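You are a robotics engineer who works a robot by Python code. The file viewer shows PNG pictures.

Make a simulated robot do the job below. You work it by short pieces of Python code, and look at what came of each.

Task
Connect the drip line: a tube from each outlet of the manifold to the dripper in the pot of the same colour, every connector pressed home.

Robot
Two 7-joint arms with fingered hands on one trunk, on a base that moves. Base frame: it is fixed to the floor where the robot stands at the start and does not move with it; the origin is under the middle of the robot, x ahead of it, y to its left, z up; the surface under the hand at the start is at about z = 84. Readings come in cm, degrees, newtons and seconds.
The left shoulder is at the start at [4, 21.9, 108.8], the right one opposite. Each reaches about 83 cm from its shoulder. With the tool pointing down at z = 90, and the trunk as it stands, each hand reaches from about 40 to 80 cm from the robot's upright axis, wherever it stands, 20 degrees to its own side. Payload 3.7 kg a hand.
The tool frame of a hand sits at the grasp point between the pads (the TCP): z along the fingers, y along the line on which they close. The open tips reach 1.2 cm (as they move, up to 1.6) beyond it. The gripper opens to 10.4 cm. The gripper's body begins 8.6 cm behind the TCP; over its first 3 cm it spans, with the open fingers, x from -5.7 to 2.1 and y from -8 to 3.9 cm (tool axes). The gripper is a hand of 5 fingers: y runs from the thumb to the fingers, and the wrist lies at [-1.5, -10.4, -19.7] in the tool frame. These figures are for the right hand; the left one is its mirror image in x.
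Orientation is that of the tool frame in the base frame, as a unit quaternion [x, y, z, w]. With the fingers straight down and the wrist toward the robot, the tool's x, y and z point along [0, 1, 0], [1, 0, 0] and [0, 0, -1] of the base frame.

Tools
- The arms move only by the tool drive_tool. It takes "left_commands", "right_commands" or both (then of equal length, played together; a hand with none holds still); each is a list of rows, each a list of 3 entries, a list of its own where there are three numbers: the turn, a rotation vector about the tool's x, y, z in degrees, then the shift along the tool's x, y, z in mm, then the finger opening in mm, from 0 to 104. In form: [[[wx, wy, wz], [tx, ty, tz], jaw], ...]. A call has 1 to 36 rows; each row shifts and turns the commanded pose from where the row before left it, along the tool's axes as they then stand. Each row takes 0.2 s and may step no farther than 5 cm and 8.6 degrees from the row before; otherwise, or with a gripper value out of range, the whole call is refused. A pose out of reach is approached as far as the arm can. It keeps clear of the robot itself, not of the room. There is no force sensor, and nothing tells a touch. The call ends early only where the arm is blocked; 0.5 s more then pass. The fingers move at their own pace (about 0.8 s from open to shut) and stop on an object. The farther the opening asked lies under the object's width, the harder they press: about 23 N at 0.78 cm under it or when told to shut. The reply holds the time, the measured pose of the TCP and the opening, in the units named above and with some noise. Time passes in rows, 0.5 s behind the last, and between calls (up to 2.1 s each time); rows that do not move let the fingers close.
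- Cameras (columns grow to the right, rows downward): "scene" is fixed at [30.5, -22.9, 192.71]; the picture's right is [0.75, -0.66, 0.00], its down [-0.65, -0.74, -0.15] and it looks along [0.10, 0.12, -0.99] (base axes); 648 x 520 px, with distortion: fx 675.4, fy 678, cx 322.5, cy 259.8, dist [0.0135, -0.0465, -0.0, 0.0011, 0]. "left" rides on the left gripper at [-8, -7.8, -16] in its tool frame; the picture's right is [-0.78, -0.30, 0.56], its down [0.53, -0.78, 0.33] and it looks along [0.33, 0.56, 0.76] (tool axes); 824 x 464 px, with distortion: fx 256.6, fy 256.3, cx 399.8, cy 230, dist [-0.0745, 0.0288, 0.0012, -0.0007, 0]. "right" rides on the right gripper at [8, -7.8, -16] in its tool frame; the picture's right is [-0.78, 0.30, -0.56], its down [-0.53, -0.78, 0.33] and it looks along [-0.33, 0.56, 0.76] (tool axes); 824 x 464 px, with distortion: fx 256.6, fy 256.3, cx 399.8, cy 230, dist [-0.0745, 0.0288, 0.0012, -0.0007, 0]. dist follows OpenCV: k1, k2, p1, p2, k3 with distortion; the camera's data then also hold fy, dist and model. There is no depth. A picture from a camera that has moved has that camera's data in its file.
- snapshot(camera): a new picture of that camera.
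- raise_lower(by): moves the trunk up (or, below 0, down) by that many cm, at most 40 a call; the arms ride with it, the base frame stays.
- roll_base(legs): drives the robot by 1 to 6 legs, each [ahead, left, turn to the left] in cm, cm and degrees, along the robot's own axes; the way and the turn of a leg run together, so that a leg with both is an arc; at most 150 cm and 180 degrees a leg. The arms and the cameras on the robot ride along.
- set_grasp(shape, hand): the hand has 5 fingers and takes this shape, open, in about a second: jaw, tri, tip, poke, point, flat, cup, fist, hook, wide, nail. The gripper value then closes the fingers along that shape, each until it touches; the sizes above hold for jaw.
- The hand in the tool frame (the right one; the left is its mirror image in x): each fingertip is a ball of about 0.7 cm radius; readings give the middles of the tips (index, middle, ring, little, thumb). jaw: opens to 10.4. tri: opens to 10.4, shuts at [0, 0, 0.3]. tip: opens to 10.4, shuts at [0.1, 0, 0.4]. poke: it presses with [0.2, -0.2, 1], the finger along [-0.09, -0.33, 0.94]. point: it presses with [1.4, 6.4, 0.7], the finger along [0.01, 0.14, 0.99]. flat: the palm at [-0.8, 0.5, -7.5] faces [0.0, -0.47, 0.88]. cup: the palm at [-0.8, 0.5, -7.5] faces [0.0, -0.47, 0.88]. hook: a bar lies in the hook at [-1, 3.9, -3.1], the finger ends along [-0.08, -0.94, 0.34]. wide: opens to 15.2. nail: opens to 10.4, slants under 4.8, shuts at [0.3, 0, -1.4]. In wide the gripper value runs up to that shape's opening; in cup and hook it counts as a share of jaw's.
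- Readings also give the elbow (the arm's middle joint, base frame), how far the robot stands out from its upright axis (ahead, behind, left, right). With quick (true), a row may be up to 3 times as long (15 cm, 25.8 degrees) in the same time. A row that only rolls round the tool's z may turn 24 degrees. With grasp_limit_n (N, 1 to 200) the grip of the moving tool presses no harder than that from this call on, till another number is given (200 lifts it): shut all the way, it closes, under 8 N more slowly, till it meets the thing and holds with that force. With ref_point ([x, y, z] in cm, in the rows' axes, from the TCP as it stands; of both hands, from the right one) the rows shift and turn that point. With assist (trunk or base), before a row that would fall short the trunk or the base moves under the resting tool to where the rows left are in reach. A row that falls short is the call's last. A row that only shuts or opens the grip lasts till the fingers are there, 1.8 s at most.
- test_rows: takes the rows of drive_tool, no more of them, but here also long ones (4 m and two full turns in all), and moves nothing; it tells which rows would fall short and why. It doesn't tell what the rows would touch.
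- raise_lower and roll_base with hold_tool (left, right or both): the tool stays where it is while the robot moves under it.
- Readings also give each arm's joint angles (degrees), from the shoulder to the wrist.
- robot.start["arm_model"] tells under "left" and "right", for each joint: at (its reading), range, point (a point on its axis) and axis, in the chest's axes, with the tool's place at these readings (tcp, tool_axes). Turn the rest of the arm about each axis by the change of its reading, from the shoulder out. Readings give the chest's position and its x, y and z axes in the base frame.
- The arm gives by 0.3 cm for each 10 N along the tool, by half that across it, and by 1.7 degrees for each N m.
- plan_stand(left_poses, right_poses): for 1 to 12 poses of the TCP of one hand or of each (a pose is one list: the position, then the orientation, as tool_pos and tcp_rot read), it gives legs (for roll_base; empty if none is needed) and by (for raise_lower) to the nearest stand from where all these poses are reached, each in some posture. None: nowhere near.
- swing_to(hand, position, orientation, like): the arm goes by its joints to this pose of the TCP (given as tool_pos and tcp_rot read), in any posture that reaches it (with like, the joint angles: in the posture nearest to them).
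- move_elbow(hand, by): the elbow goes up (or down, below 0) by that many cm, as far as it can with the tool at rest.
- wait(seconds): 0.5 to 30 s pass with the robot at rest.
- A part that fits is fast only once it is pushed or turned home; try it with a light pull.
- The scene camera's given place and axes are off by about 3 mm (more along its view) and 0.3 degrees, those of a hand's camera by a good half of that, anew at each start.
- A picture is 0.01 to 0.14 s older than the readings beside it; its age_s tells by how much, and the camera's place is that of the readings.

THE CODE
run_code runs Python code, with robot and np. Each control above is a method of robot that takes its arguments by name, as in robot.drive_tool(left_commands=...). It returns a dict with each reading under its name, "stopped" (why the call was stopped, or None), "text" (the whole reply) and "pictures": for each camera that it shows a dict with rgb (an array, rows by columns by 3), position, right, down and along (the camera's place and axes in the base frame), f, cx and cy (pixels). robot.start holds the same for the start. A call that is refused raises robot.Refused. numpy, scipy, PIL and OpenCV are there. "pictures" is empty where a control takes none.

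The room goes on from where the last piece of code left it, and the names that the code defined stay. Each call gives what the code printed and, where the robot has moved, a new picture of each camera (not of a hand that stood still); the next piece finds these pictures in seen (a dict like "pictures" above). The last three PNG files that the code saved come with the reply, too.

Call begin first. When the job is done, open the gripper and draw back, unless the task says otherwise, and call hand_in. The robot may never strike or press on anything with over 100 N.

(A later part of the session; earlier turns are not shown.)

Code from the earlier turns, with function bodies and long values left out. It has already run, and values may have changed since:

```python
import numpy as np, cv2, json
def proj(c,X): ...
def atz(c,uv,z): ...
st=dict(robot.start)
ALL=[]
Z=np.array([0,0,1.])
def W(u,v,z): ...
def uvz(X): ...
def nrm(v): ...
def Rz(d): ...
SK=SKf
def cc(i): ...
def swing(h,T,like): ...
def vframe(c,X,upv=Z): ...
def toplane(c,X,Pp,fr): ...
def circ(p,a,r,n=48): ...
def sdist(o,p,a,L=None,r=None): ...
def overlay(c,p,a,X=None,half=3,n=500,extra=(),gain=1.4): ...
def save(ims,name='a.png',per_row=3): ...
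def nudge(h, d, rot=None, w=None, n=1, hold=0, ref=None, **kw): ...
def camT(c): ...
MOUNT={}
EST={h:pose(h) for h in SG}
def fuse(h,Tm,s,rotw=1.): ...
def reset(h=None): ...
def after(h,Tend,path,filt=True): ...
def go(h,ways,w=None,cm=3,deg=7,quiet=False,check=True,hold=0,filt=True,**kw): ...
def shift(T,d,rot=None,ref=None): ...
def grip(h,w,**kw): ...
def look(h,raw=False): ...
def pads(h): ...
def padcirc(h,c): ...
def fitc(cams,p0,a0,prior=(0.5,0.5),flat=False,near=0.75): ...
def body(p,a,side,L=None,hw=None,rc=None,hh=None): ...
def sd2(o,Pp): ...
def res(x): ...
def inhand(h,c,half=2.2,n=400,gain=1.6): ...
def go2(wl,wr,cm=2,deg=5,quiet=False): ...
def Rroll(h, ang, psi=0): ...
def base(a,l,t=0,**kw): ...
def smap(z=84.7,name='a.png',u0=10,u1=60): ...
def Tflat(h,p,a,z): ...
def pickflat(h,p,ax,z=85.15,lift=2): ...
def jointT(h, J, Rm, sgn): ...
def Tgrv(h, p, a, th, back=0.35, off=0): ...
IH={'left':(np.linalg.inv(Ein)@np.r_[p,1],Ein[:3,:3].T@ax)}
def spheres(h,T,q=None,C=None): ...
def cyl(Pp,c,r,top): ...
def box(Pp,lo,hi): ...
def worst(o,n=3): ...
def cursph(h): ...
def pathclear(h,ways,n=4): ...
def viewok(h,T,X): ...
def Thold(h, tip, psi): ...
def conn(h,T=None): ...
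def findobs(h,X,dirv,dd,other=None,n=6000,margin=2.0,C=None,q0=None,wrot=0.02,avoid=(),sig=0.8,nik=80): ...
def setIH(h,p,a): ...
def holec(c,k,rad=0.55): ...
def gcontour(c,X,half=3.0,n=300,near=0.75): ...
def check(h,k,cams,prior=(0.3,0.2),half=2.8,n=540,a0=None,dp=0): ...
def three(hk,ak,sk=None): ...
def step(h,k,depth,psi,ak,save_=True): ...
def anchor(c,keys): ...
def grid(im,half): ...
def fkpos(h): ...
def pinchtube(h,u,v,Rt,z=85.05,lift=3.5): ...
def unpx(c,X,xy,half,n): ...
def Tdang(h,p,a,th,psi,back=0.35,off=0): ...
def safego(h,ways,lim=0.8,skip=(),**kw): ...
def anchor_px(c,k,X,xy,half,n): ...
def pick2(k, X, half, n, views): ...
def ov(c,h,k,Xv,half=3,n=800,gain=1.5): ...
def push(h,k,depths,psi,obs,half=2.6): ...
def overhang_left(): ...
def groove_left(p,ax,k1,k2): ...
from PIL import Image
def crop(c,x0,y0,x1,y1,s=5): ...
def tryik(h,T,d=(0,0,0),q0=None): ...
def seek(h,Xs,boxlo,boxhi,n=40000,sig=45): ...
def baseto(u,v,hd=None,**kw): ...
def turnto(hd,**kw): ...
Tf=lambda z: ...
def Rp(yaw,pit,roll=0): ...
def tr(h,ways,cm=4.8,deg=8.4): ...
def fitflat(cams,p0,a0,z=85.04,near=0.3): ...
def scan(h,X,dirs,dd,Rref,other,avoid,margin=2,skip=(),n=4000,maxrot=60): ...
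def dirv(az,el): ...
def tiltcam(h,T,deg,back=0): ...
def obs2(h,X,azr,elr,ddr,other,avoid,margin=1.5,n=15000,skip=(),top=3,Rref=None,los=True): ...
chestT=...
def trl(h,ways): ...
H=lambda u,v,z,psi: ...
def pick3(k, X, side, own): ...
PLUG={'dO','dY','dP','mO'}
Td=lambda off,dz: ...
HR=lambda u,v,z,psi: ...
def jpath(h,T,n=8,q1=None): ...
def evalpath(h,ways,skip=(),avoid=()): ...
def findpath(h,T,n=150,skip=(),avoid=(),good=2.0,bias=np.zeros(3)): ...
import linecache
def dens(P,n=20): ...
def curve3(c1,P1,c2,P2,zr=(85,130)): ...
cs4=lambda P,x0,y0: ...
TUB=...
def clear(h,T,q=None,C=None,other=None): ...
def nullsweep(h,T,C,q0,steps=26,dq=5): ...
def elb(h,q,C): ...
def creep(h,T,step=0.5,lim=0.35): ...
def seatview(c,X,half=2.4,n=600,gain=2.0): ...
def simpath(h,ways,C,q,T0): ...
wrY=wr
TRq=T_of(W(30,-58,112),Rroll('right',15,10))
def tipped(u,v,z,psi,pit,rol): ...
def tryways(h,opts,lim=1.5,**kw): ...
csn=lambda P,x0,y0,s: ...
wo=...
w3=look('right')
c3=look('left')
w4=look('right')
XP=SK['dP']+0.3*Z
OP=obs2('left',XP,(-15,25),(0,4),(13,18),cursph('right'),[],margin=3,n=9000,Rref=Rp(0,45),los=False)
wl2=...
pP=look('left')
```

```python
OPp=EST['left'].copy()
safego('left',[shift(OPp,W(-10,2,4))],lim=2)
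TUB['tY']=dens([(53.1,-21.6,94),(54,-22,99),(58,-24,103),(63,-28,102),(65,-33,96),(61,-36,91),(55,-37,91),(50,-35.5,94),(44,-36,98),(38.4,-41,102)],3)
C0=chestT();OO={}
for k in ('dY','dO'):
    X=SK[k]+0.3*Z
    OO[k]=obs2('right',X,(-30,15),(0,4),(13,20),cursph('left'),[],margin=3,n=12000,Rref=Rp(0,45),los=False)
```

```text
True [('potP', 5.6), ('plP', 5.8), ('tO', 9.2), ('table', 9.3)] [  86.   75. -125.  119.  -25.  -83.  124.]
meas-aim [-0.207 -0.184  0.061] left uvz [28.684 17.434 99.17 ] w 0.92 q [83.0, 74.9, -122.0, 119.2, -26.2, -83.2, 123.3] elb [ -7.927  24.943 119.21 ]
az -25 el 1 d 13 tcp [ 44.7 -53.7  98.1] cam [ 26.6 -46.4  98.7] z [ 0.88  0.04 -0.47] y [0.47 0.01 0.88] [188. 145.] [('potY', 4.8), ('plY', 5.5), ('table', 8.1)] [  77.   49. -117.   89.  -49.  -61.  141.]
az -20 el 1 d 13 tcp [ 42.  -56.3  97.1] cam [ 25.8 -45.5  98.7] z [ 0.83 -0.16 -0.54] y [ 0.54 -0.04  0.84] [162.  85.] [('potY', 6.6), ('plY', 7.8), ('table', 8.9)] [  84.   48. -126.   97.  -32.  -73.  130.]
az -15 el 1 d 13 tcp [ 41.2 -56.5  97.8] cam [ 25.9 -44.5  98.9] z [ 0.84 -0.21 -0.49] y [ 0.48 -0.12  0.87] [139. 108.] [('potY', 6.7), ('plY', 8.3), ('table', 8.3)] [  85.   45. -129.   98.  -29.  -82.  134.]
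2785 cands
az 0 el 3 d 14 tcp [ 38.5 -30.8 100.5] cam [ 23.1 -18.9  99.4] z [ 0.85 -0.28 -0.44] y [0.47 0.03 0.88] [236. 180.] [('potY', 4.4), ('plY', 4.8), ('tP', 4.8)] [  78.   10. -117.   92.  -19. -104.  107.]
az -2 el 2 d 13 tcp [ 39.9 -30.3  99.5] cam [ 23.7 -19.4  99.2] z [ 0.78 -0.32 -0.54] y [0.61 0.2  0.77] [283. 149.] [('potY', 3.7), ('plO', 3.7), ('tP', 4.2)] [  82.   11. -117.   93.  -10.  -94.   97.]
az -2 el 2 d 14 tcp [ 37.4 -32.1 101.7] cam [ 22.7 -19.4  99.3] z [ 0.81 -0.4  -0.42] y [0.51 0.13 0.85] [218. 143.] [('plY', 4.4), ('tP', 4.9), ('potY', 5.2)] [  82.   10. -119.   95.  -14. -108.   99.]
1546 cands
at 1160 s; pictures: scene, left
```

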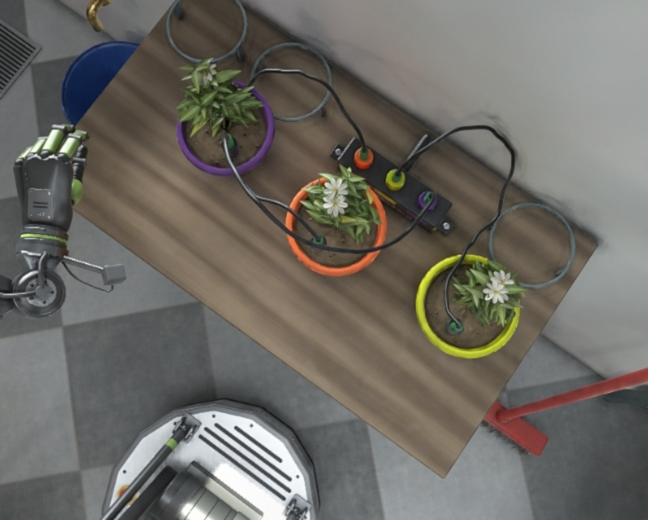

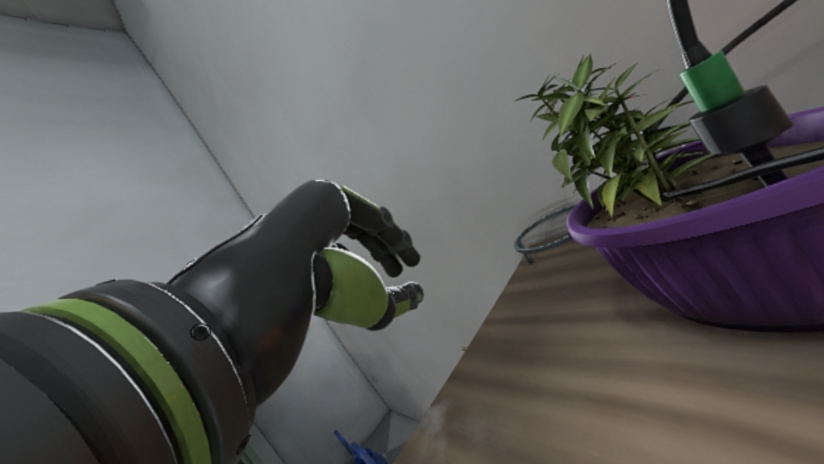

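```python
TY_=OO['dY'][2];TO_=OO['dO'][2]
m,wr=findpath('right',shift(TY_,W(-8,0,3)),n=80,good=4);print(m)
go('right',wr);safego('right',TY_,lim=3);pY=look('right')
safego('right',[shift(TY_,W(-15,0,2)),shift(TO_,W(-13,0,0)),TO_],lim=3);pO=look('right')
safego('right',[shift(TO_,W(-13,0,0))],lim=3)
save([seatview(c,SK[k]+1.0*Z,half=2.4,n=600) for c,k in ((pP,'dP'),(pO,'dO'),(pY,'dY'))])
```

```text
4.271994330607612
meas-aim [0.162 0.054 0.022] right uvz [ 33.408 -56.428 100.78 ] w 0.88 q [82.4, 58.2, -123.7, 118.7, -35.5, -88.2, 122.9] elb [  0.879 -75.    117.59 ]
True [('potY', 6.7), ('plY', 8.3), ('table', 8.3), ('dY', 9.9)] [  80.   48. -121.   98.  -32.  -80.  129.]
meas-aim [ 0.023  0.097 -0.138] right uvz [ 41.269 -56.385  97.62 ] w 0.88 q [79.3, 48.5, -120.4, 98.9, -32.8, -79.8, 128.9] elb [  4.889 -71.649 116.51 ]
True [('plY', 4.4), ('tP', 4.9), ('potY', 5.2), ('tY', 6.0)] [ 56.  16. -87.  96. -43. -95.  74.]
meas-aim [ 0.016  0.039 -0.171] right uvz [ 37.45  -32.065 101.55 ] w 0.88 q [42.5, 13.0, -70.1, 95.8, -55.1, -84.2, 63.9] elb [  4.703 -54.134  98.77 ]
True [('plY', 5.6), ('potY', 5.7), ('tP', 6.1), ('tY', 6.8)] [ 33.  16. -78. 117. -67. -99.  54.]
meas-aim [ 0.05  -0.013 -0.121] right uvz [ 24.484 -32.118 101.6  ] w 0.88 q [32.8, 16.1, -78.4, 117.2, -66.3, -98.6, 54.1] elb [  0.237 -55.667  95.3  ]
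el -1.8 d 12.8
el -0.8 d 14.1
el -1.8 d 13.1
at 1171 s; pictures: scene, right, a.png
```

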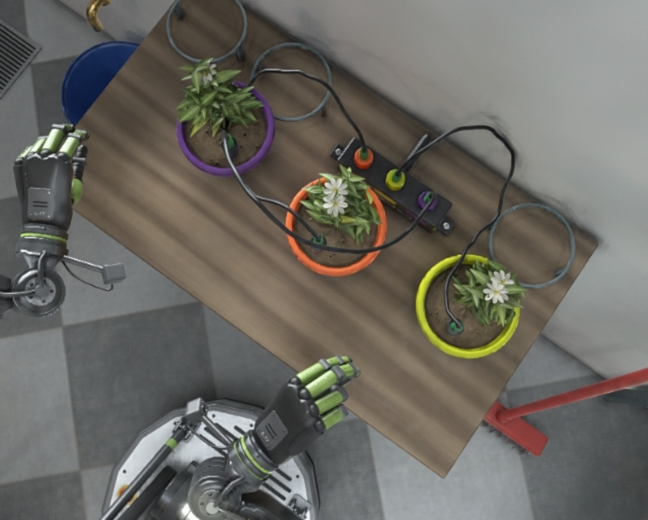

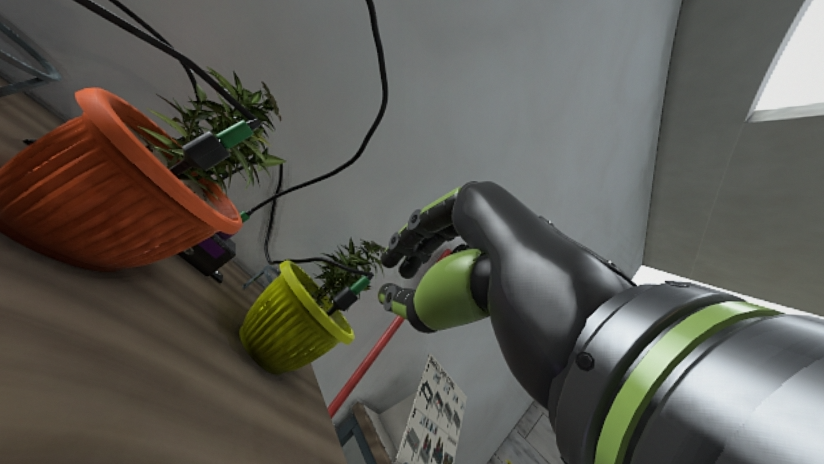

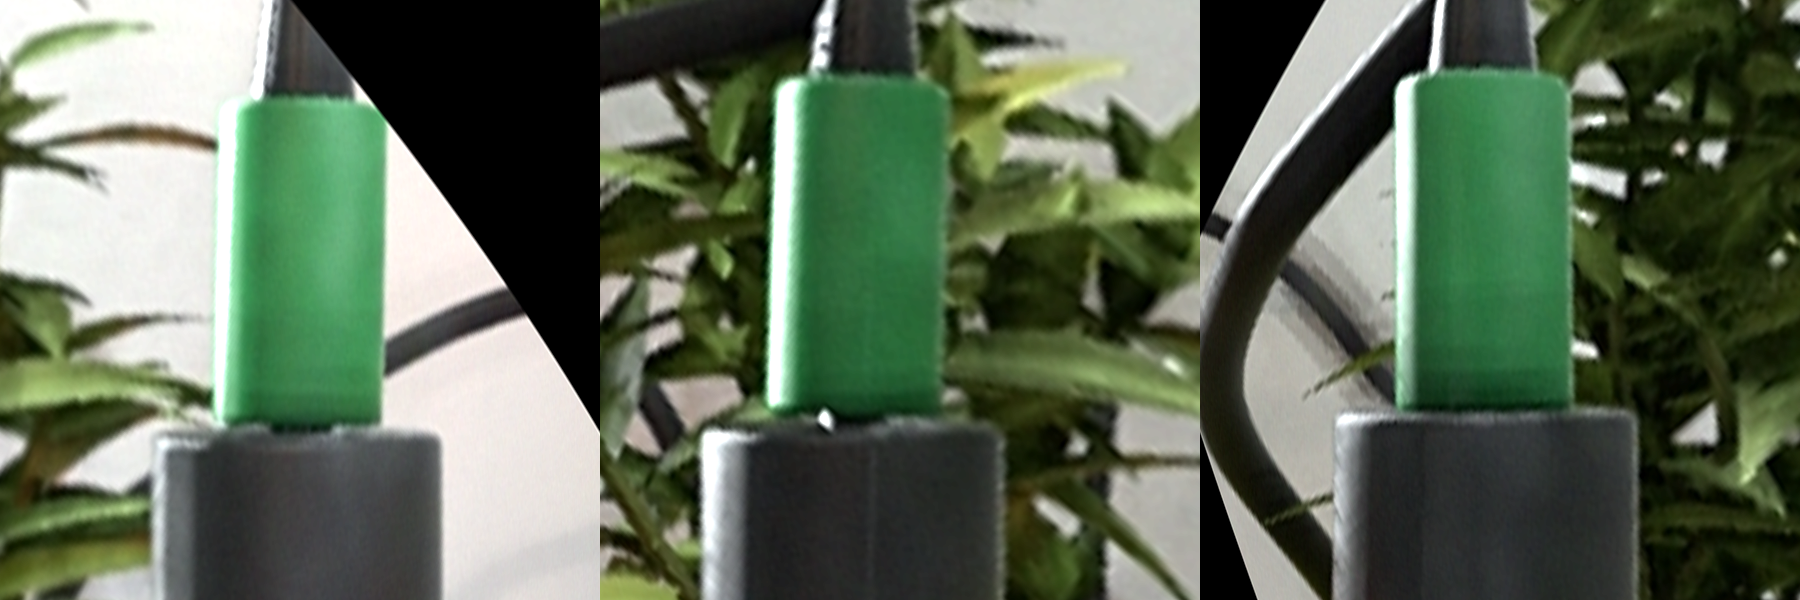

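```python
X=SK['dO']+1.0*Z;cands=[]
for i,c in enumerate(ALL):
    if c['name']=='scene': continue
    d=X-np.array(c['position']);dd=np.linalg.norm(d);el=np.degrees(np.arcsin(-d[2]/dd));uv=proj(cc(c),X)
    if dd<24 and el<32 and d@np.array(c['along'])/dd>0.5 and 20<uv[0]<804 and 20<uv[1]<444: cands.append((i,c['name'],round(dd),round(el),round(c['st'].get('clock',0))))
print(cands)
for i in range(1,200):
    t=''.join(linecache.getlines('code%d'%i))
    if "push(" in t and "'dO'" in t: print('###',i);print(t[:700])
```

```text
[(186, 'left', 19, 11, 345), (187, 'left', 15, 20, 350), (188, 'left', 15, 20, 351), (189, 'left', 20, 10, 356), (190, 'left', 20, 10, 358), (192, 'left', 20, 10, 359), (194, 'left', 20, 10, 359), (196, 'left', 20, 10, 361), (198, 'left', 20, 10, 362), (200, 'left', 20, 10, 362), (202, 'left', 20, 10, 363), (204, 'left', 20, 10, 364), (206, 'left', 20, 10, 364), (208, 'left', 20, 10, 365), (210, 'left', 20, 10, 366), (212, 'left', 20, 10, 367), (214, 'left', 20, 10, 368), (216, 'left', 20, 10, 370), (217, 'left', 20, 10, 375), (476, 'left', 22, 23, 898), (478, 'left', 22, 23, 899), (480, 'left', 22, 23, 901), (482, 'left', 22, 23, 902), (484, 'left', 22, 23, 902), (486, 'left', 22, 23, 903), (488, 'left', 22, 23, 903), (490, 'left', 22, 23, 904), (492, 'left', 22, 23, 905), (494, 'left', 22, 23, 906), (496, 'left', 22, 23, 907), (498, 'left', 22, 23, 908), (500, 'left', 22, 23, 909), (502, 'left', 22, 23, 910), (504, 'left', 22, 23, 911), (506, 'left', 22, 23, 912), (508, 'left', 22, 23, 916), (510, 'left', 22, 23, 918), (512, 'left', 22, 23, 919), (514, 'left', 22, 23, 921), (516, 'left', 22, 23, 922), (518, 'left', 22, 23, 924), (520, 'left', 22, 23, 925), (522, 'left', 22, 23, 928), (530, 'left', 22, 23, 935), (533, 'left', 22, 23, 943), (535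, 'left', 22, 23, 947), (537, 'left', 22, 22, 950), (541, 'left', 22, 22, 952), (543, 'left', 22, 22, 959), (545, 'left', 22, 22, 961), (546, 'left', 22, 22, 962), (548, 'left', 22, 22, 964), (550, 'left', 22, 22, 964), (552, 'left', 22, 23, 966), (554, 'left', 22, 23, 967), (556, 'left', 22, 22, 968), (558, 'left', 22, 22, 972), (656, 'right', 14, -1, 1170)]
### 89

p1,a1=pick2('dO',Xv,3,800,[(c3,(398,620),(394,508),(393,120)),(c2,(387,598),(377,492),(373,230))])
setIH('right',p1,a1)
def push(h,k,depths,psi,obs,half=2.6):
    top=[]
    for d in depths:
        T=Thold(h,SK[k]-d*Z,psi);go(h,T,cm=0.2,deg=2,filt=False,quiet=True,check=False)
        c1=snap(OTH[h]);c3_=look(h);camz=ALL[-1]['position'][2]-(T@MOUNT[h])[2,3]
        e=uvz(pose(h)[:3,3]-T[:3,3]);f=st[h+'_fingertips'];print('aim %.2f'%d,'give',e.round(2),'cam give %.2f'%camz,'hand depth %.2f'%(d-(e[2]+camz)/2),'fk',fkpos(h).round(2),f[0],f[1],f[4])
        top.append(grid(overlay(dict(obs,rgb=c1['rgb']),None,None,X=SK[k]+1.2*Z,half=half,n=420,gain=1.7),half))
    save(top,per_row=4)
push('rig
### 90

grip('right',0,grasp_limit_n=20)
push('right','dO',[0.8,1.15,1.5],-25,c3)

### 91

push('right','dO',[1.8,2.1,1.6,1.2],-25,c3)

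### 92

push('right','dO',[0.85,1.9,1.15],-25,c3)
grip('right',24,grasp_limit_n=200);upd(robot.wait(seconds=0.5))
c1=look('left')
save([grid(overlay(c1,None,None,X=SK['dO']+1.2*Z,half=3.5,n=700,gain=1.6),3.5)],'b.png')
at 1171 s; pictures: none, as the robot has not moved
```

```python
save([seatview(cc(ALL[i]),SK['dO']+1.0*Z,half=2.4,n=560,gain=1.9) for i in (206,214,217)]+[seatview(cc(ALL[i]),SK['dO']+1.0*Z,half=2.4,n=560,gain=1.9) for i in (530,)]+[seatview(pO,SK['dO']+1.0*Z,half=2.4,n=560,gain=1.9)],per_row=3)
```

```text
el 9.8 d 19.8
el 9.6 d 19.8
el 9.9 d 19.8
el 22.5 d 22.0
el -0.8 d 14.1
at 1171 s; pictures: a.png
```

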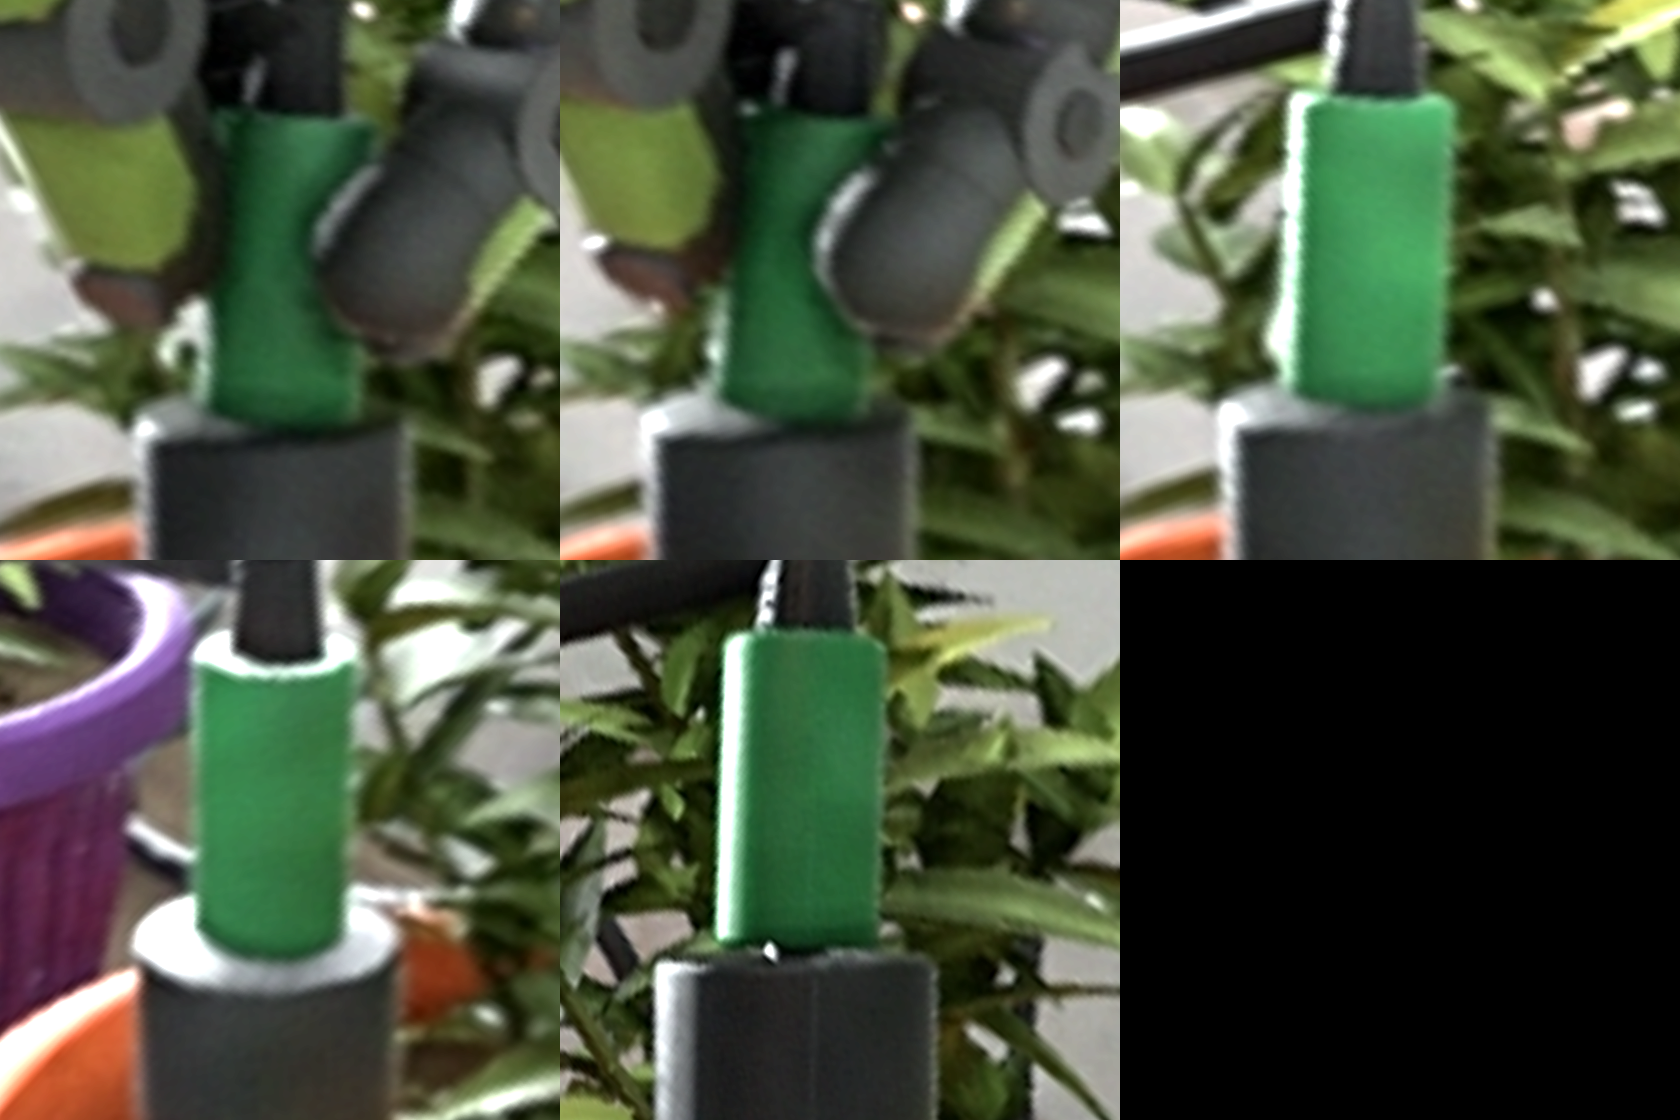

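```python
s_=look('scene');r2=look('right')
# purple arch now, from the scene camera and the earlier high view
print('plant O',uvz(atz(s_,(336,196),105)))
pc,ac,q=fitc([pO,r2,s_],SK['dO']+1.3*Z,-Z,prior=(0.4,0.1),near=1.0);print(uvz(pc),uvz(ac),q,uvz(SK['dO']))
TUB['tP']=TUB['tP']+np.outer(np.clip((TUB['tP'][:,2]-100)/15,0,1),[-0.8,-0.3,-0.5])
PLUG.discard('dO');C0=chestT()
IH['right']=(np.array([-0.12,0.3,0.6]),nrm(np.array([-0.06,-0.12,0.99])))
for psi in (-25,0,20,35,45):
    T=Thold('right',SK['dO']-1.0*Z,psi);ok,m,q_=tryik('right',T);Pp,r=spheres('right',T);k=(Pp[:,2]-r)<107.5
    d=np.hypot(Pp[:,0]-43.2,Pp[:,1]+18.3)-r
    dt=np.linalg.norm(Pp[:,None]-TUB['tP'][None],axis=2).min(1)-r-0.35
    print(psi,ok,m,q_,'stem',np.where(k,d,99).min().round(1),'arch',[(j,round(dt[j],1)) for j in np.argsort(dt)[:3]],'cam',dt[19].round(1),dt[20].round(1),uvz((T@MOUNT['right'])[:3,3]).round(0))
PLUG.add('dO')
```

```text
plant O [ 42.509 -17.656 105.   ]
[ 36.919 -18.798  99.834] [ 0.019  0.035 -0.999] [0.027, 0.043] [ 36.82  -18.946  98.409]
-25 True 1.0 [  52.  -22.  -37.   69.  -22. -101.   61.] stem 2.8 arch [(np.int64(16), np.float64(0.6)), (np.int64(14), np.float64(1.8)), (np.int64(13), np.float64(1.9))] cam 2.4 3.7 [ 31.  -8. 116.]
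0 True 11.0 [ 50. -12. -39.  81.  -4. -92.  42.] stem 2.8 arch [(np.int64(13), np.float64(0.7)), (np.int64(16), np.float64(0.9)), (np.int64(15), np.float64(1.5))] cam 5.3 5.4 [ 27. -12. 116.]
20 True 21.0 [ 54.  -2. -43.  84.  19. -83.  30.] stem 2.7 arch [(np.int64(13), np.float64(-0.2)), (np.int64(15), np.float64(0.5)), (np.int64(16), np.float64(0.5))] cam 6.6 6.1 [ 25. -16. 116.]
35 True 27.0 [ 59.   4. -48.  81.  37. -74.  19.] stem 2.2 arch [(np.int64(15), np.float64(-0.5)), (np.int64(13), np.float64(-0.2)), (np.int64(16), np.float64(-0.1))] cam 7.2 6.2 [ 24. -19. 116.]
45 True 31.0 [ 64.   8. -54.  78.  51. -68.  10.] stem 2.0 arch [(np.int64(15), np.float64(-1.3)), (np.int64(16), np.float64(-0.5)), (np.int64(13), np.float64(0.1))] cam 7.4 6.1 [ 25. -21. 116.]
at 1171 s; pictures: none, as the robot has not moved
```

```python
SK['dO']=W(36.93,-18.78,98.45);PS=8
Tg=Thold('right',SK['dO']-1.0*Z,PS);xs=nrm(Tg[:3,0]*[1,1,0])
app=[shift(Tg,W(-13,-3.2,1.0)),shift(Tg,-3.1*xs+0.6*Z),shift(Tg,0.3*Z)]
PLUG.discard('dO');TUBo=TUB.pop('tO')
m,w0=findpath('right',app[0],n=80,good=3);print(m)
q=simpath('right',w0+app+[Tg],C0,np.array(st['right_joint angles']),EST['right']);print(trl('right',w0+app+[Tg]))
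PLUG.add('dO');TUB['tO']=TUBo
oth=spheres('right',Tg,q,C0)
OLo=obs2('left',SK['dO']+0.5*Z,(10,45),(1,10),(15,24),oth,[],margin=3,n=12000,Rref=Rp(0,45),los=False)
```

```text
3.1127020083891566
   [ 23. -29. 102.] True [ 33.  14. -83. 116. -71. -98.  53.] [  0. -54.  95.] [('potO', 13.5), ('tP', 13.9), ('potY', 14.3)]
   [ 20. -29.  94.] True [ 23.  25. -72. 129. -42. -84.  79.] [ -5. -60.  95.] [('table', 7.9), ('potO', 12.7), ('potY', 14.6)]
   [ 24. -22. 101.] True [  46.    2.  -51.  115.    9. -109.   51.] [  7. -48. 100.] [('tP', 8.4), ('table', 9.1), ('potO', 9.9)]
   [ 24. -22. 101.] True [  46.    2.  -51.  115.    9. -109.   51.] [  7. -48. 100.] [('tP', 8.4), ('potO', 9.9), ('dO', 9.9)]
   [ 37. -22. 101.] True [ 55.  -0. -45.  86.  14. -89.  42.] [ 10. -47. 105.] [('plO', -2.4), ('tP', -0.5), ('dO', 1.7)]
   [ 37. -19. 101.] True [ 56.  -4. -47.  82.  12. -88.  44.] [ 10. -45. 105.] [('plO', -2.8), ('tP', -0.6), ('dO', 1.0)]
   [ 37. -19. 100.] True [ 56.  -4. -47.  82.  12. -88.  44.] [ 10. -45. 105.] [('plO', -2.8), ('tP', 0.3), ('dO', 0.7)]
(10, 'every row is in reach')
az 13 el 2 d 19 tcp [ 34.8  -4.4 103.1] cam [ 18.6 -14.7  99.5] z [ 0.99  0.06 -0.16] y [0.14 0.19 0.97] [672. 268.] [('tO', 3.8), ('tP', 4.4), ('plugdP', 5.5)] [  73.   44. -120.  105.  -53. -101.  135.]
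az 20 el 2 d 22 tcp [ 32.8  -0.3 101.3] cam [ 16.7 -11.2  99.6] z [ 0.88  0.23 -0.41] y [ 0.44 -0.06  0.9 ] [674. 100.] [('plugdP', 5.5), ('plP', 5.7), ('tP', 5.9)] [  80.   54. -123.  118.  -43.  -90.  114.]
az 13 el 1 d 23 tcp [30.1 -2.  95.8] cam [ 14.8 -13.6  99.4] z [ 0.8   0.15 -0.58] y [0.56 0.19 0.81] [619. 102.] [('tO', 4.6), ('potP', 5.5), ('dP', 7.9)] [  74.   51. -122.  120.  -33.  -95.  124.]
1172 cands
at 1171 s; pictures: scene
```

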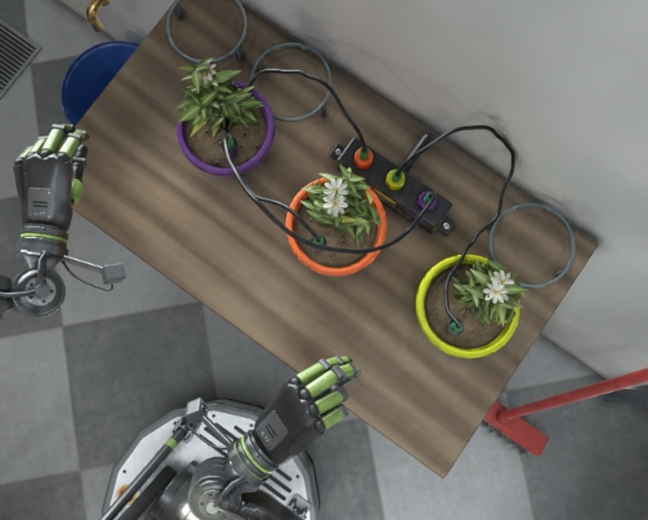

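```python
go('right',w0,w=28)
m,wl2=findpath('left',OLo[1],n=80,good=3);print(m)
if m>2.5: go('left',wl2)
vO=look('left');k0=look('right')
go('right',shift(app[1],W(-4,0,0)),cm=1.5);k1=look('right')
pc,ac,q=fitc([k0,k1,vO],SK['dO']+1.3*Z,-Z,prior=(0.4,0.1),near=1.0);print(uvz(pc),uvz(ac),q)
ok=creep('right',app[1],0.7);print(ok)
k2=look('right');vO=look('left')
p1,_,q=fitc([k2],pc,ac,prior=(0.15,0.02),near=1.0);print(uvz(p1),q)
save([overlay(k2,p1,ac,half=3.5,n=600,gain=1.7),overlay(vO,p1,ac,half=3.5,n=600,gain=1.7)])
```

```text
meas-aim [ 0.102 -0.122 -0.126] right uvz [ 23.653 -22.071 101.17 ] w 2.65 q [48.1, 4.0, -53.5, 116.1, 11.3, -108.4, 54.5] elb [  7.631 -49.472 100.89 ]
5.535864253030515
meas-aim [-0.054  0.161 -0.068] left uvz [ 32.7    -0.112 101.2  ] w 0.92 q [78.9, 55.3, -122.4, 118.5, -44.1, -89.6, 113.8] elb [  1.684  20.015 116.48 ]
meas-aim [ 0.002 -0.039  0.114] right uvz [ 33.007 -21.854 101.01 ] w 2.65 q [60.1, 7.6, -57.4, 96.7, 22.2, -91.9, 55.7] elb [ 11.112 -51.116 106.71 ]
[ 37.06  -18.637  99.679] [ 0.006 -0.024 -1.   ] [0.053, 0.043, 0.151]
True
[ 37.127 -18.582  99.721] [0.02]
at 1183 s; pictures: scene, right, left, a.png
```

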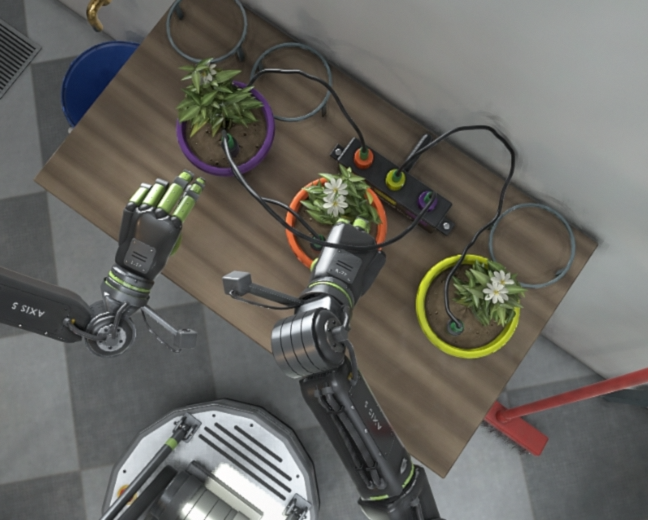

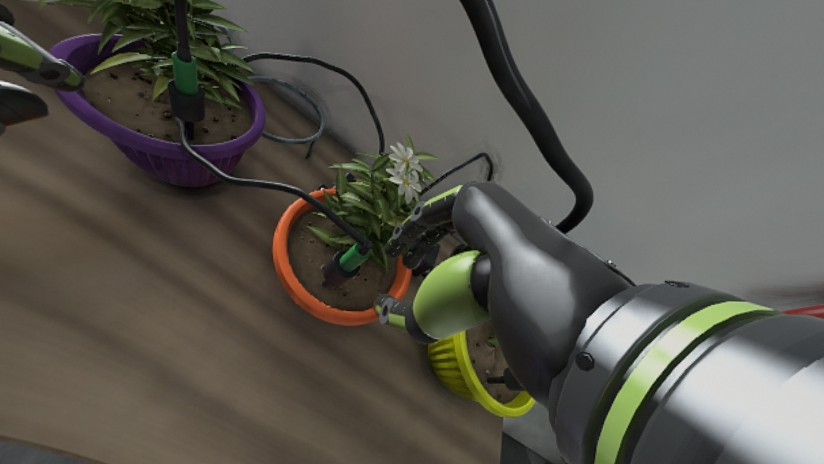

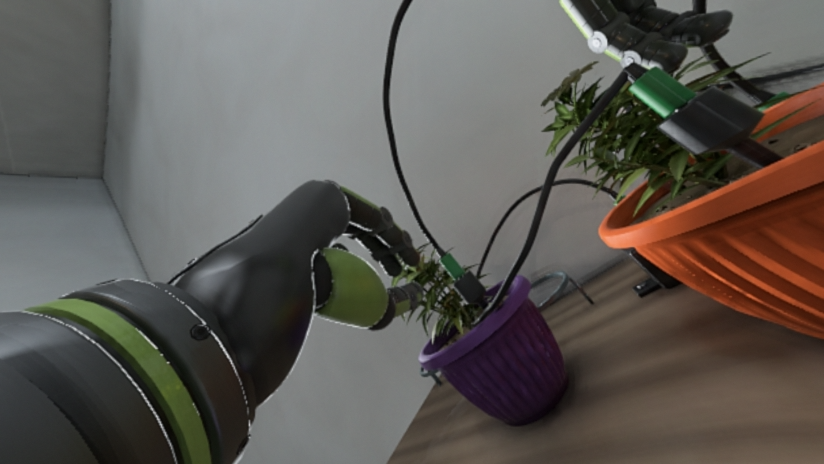

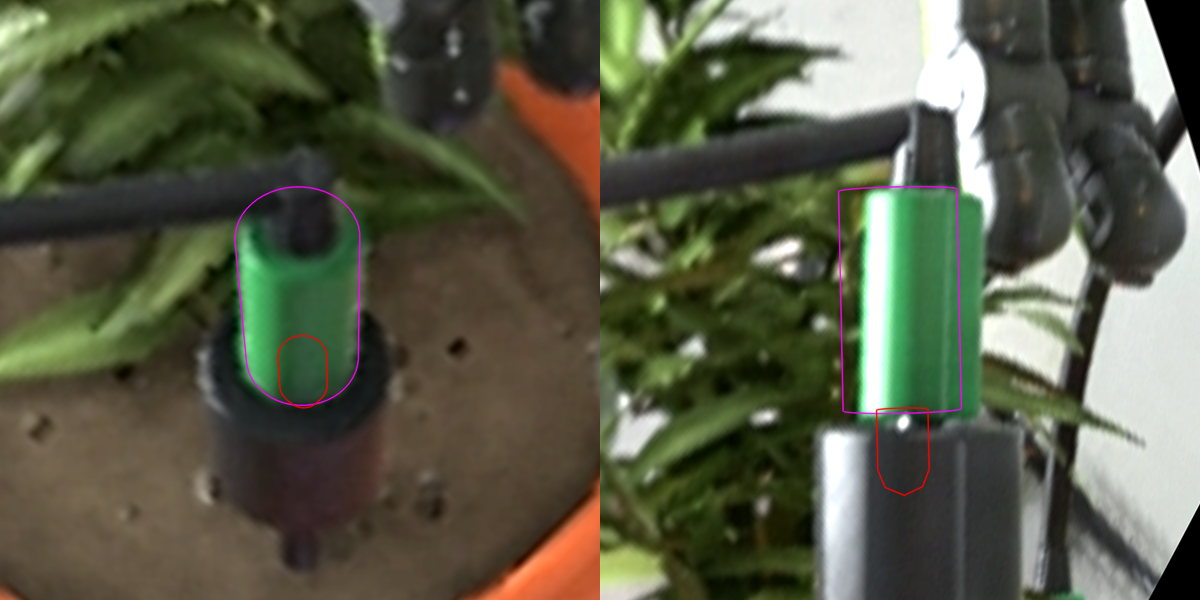

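```python
SK['dO']=W(37.12,-18.55,98.35)
Tg=Thold('right',SK['dO']-0.92*Z,PS)
ok=creep('right',Tg,0.5);print(ok)
k3=look('right');p2,_,q=fitc([k3],p1,-Z,prior=(0.12,0.02),near=1.0);Ti=np.linalg.inv(EST['right']);print(uvz(p2),(Ti@np.r_[p2,1])[:3],q)
if ok:
    grip('right',17);grip('right',0,grasp_limit_n=10);print(st['right_fingertips'])
    k4=look('right');vO=look('left')
    save([overlay(k3,p2,-Z,half=3,n=560,gain=1.7),overlay(k4,None,None,X=SK['dO']+1.2*Z,half=3,n=560,gain=1.7),grid(overlay(vO,None,None,X=SK['dO']+1.2*Z,half=3,n=560,gain=1.7),3)],per_row=3)
```

```text
True
[ 37.041 -18.549  99.666] [-0.11   0.217  0.635] [0.014]
right width 1.56 tips [0.83, 1.19, 0.29] [0.07, -1.0, 0.15]
right width 1.37 tips [0.84, 1.03, 0.24] [0.07, -1.0, 0.15]
[[0.84, 1.03, 0.24], [-0.95, 1.13, 0.29], [-2.46, -0.55, -6.4], [-3.56, -0.57, -6.88], [0.07, -1.0, 0.15]]
at 1189 s; pictures: scene, right, a.png
```

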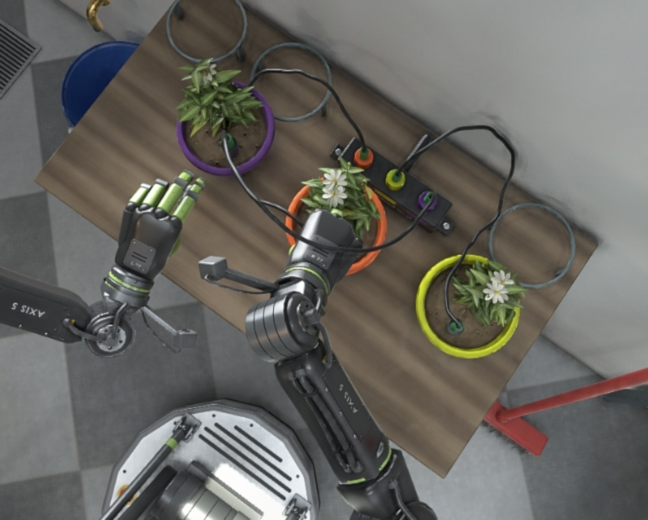

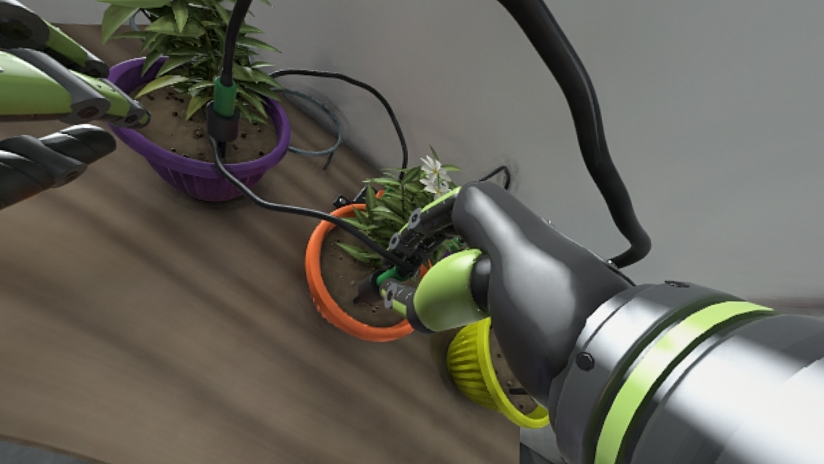

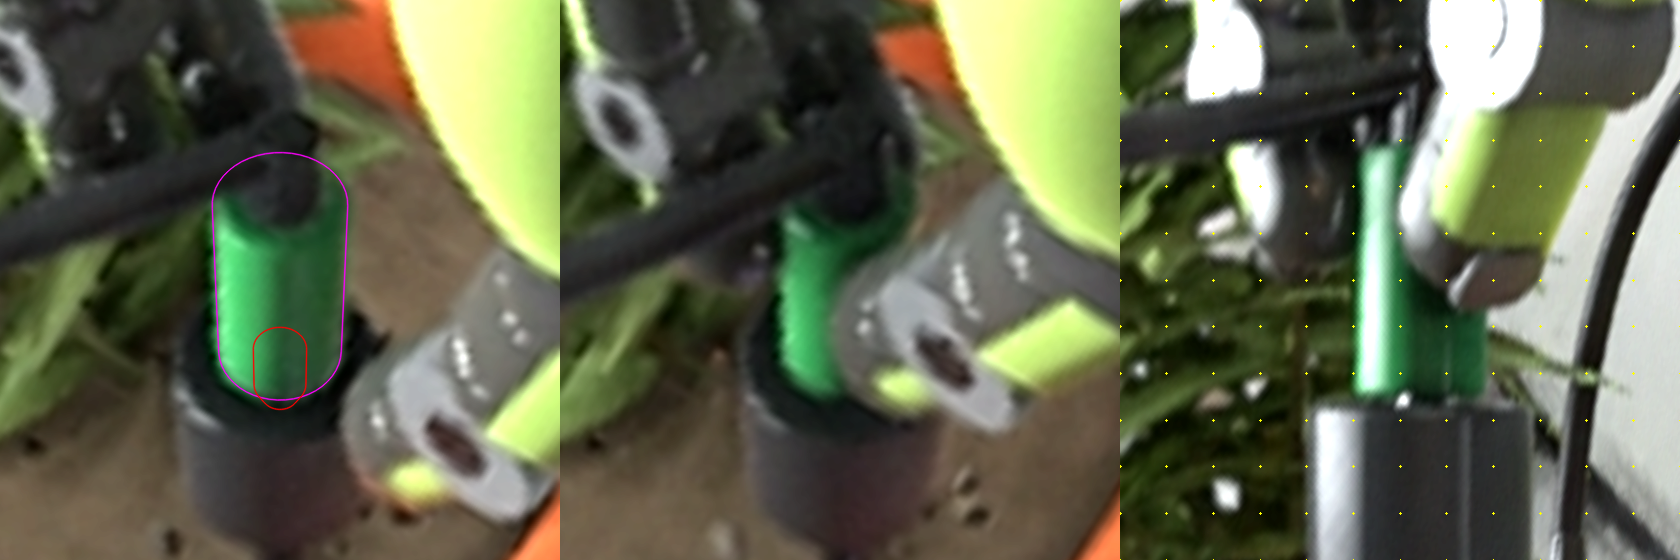

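```python
SK['dO']=W(37.08,-18.48,98.35)
grip('right',0,grasp_limit_n=17)
push('right','dO',[1.0,1.3,1.6,1.85,1.0],PS,vO,half=1.9)
```

```text
right width 0.96 tips [0.82, 0.98, 0.39] [0.01, -0.95, 0.25]
aim 1.00 give [-0.08 -0.13  0.24] cam give 0.35 hand depth 0.70 fk [ 36.52 -18.75 100.61] [0.78, 0.82, 0.3] [-0.93, 1.07, 0.31] [0.01, -0.95, 0.25]
aim 1.30 give [-0.12 -0.12  0.51] cam give 0.54 hand depth 0.77 fk [ 36.45 -18.7  100.57] [0.85, 0.91, 0.25] [-0.93, 1.07, 0.31] [0.09, -0.91, 0.16]
aim 1.60 give [ 0.01 -0.16  0.59] cam give 0.65 hand depth 0.98 fk [ 36.56 -18.56 100.33] [0.85, 0.91, 0.25] [-0.93, 1.07, 0.31] [0.09, -0.8, 0.04]
aim 1.85 give [-0.02 -0.16  0.8 ] cam give 0.88 hand depth 1.01 fk [ 36.48 -18.47 100.37] [0.85, 0.91, 0.25] [-0.93, 1.07, 0.31] [0.09, -0.8, 0.04]
aim 1.00 give [-0.03 -0.17  0.03] cam give 0.12 hand depth 0.92 fk [ 36.51 -18.53 100.31] [0.85, 0.91, 0.25] [-0.93, 1.07, 0.31] [0.09, -0.8, 0.04]
at 1193 s; pictures: scene, right, a.png
```

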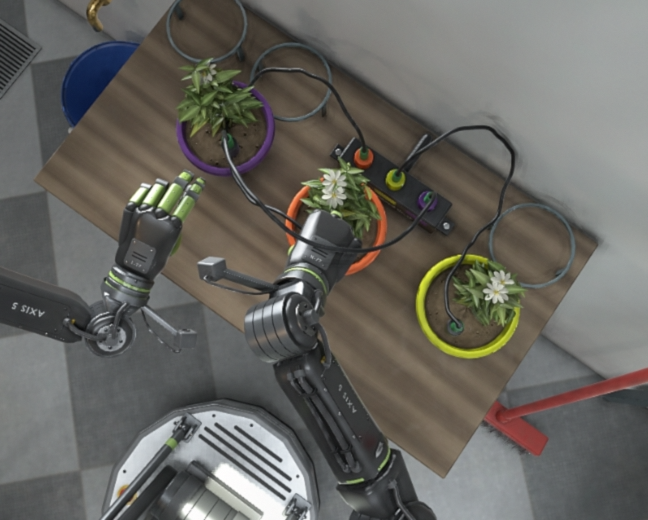

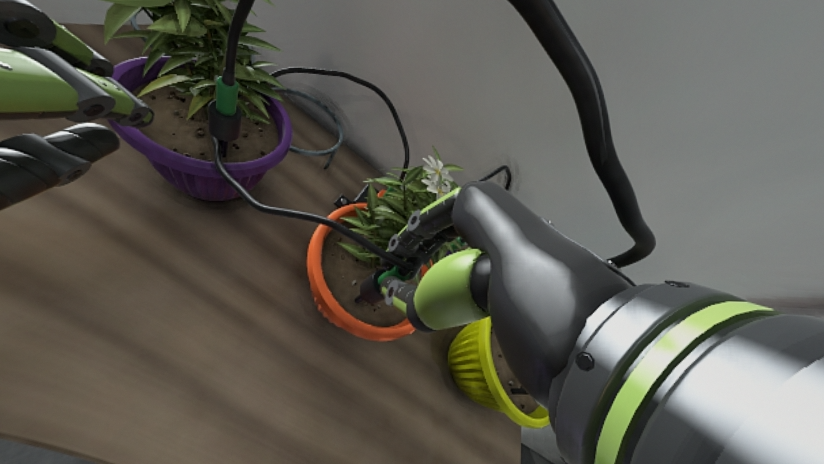

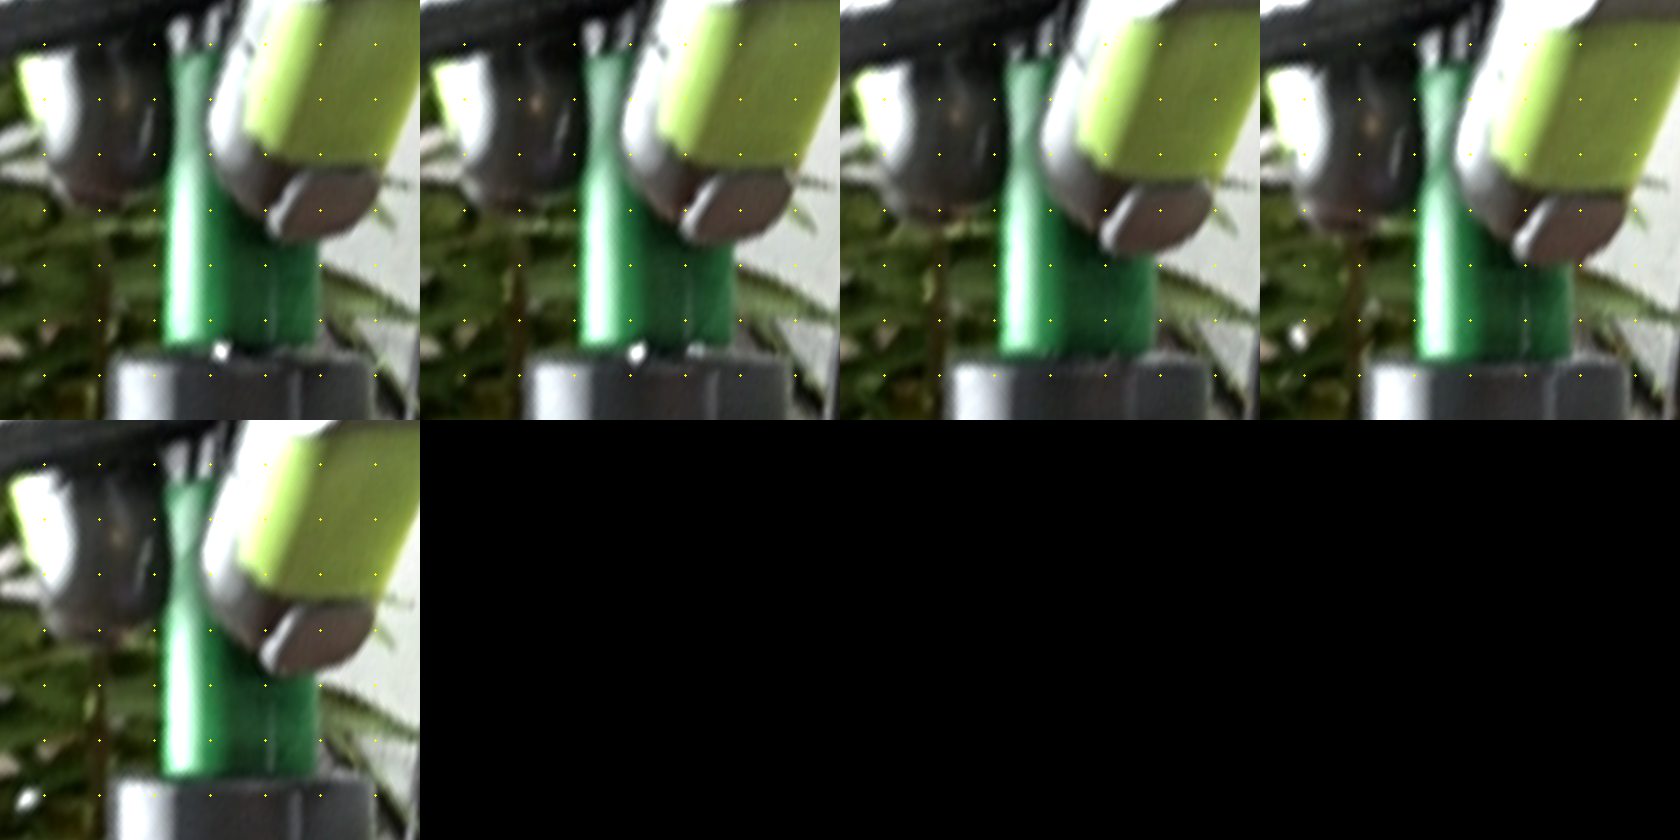

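```python
push('right','dO',[1.7,1.95,1.4,0.92],PS,vO,half=1.9)
grip('right',27,grasp_limit_n=200)
vO2=look('left')
save([seatview(vO2,SK['dO']+1.0*Z,half=2.4,n=720)],'b.png')
```

```text
aim 1.70 give [-0.03 -0.17  0.67] cam give 0.79 hand depth 0.97 fk [ 36.3  -18.52 100.28] [0.85, 0.91, 0.25] [-0.93, 1.07, 0.31] [0.09, -0.8, 0.04]
aim 1.95 give [-0.11 -0.    0.98] cam give 1.04 hand depth 0.94 fk [ 36.47 -18.46 100.32] [0.85, 0.91, 0.25] [-0.93, 1.07, 0.31] [0.09, -0.8, 0.04]
aim 1.40 give [-0.12 -0.03  0.48] cam give 0.47 hand depth 0.92 fk [ 36.65 -18.57 100.5 ] [0.85, 0.91, 0.25] [-0.93, 1.07, 0.31] [0.09, -0.8, 0.04]
aim 0.92 give [-0.1  -0.07  0.11] cam give 0.11 hand depth 0.81 fk [ 36.5  -18.62 100.53] [0.88, 0.85, 0.41] [-0.93, 1.07, 0.31] [0.09, -0.8, 0.04]
right width 3.01 tips [0.88, 2.14, 0.4] [0.02, -2.24, 0.19]
el 0.3 d 21.8
at 1198 s; pictures: scene, right, a.png, b.png
```

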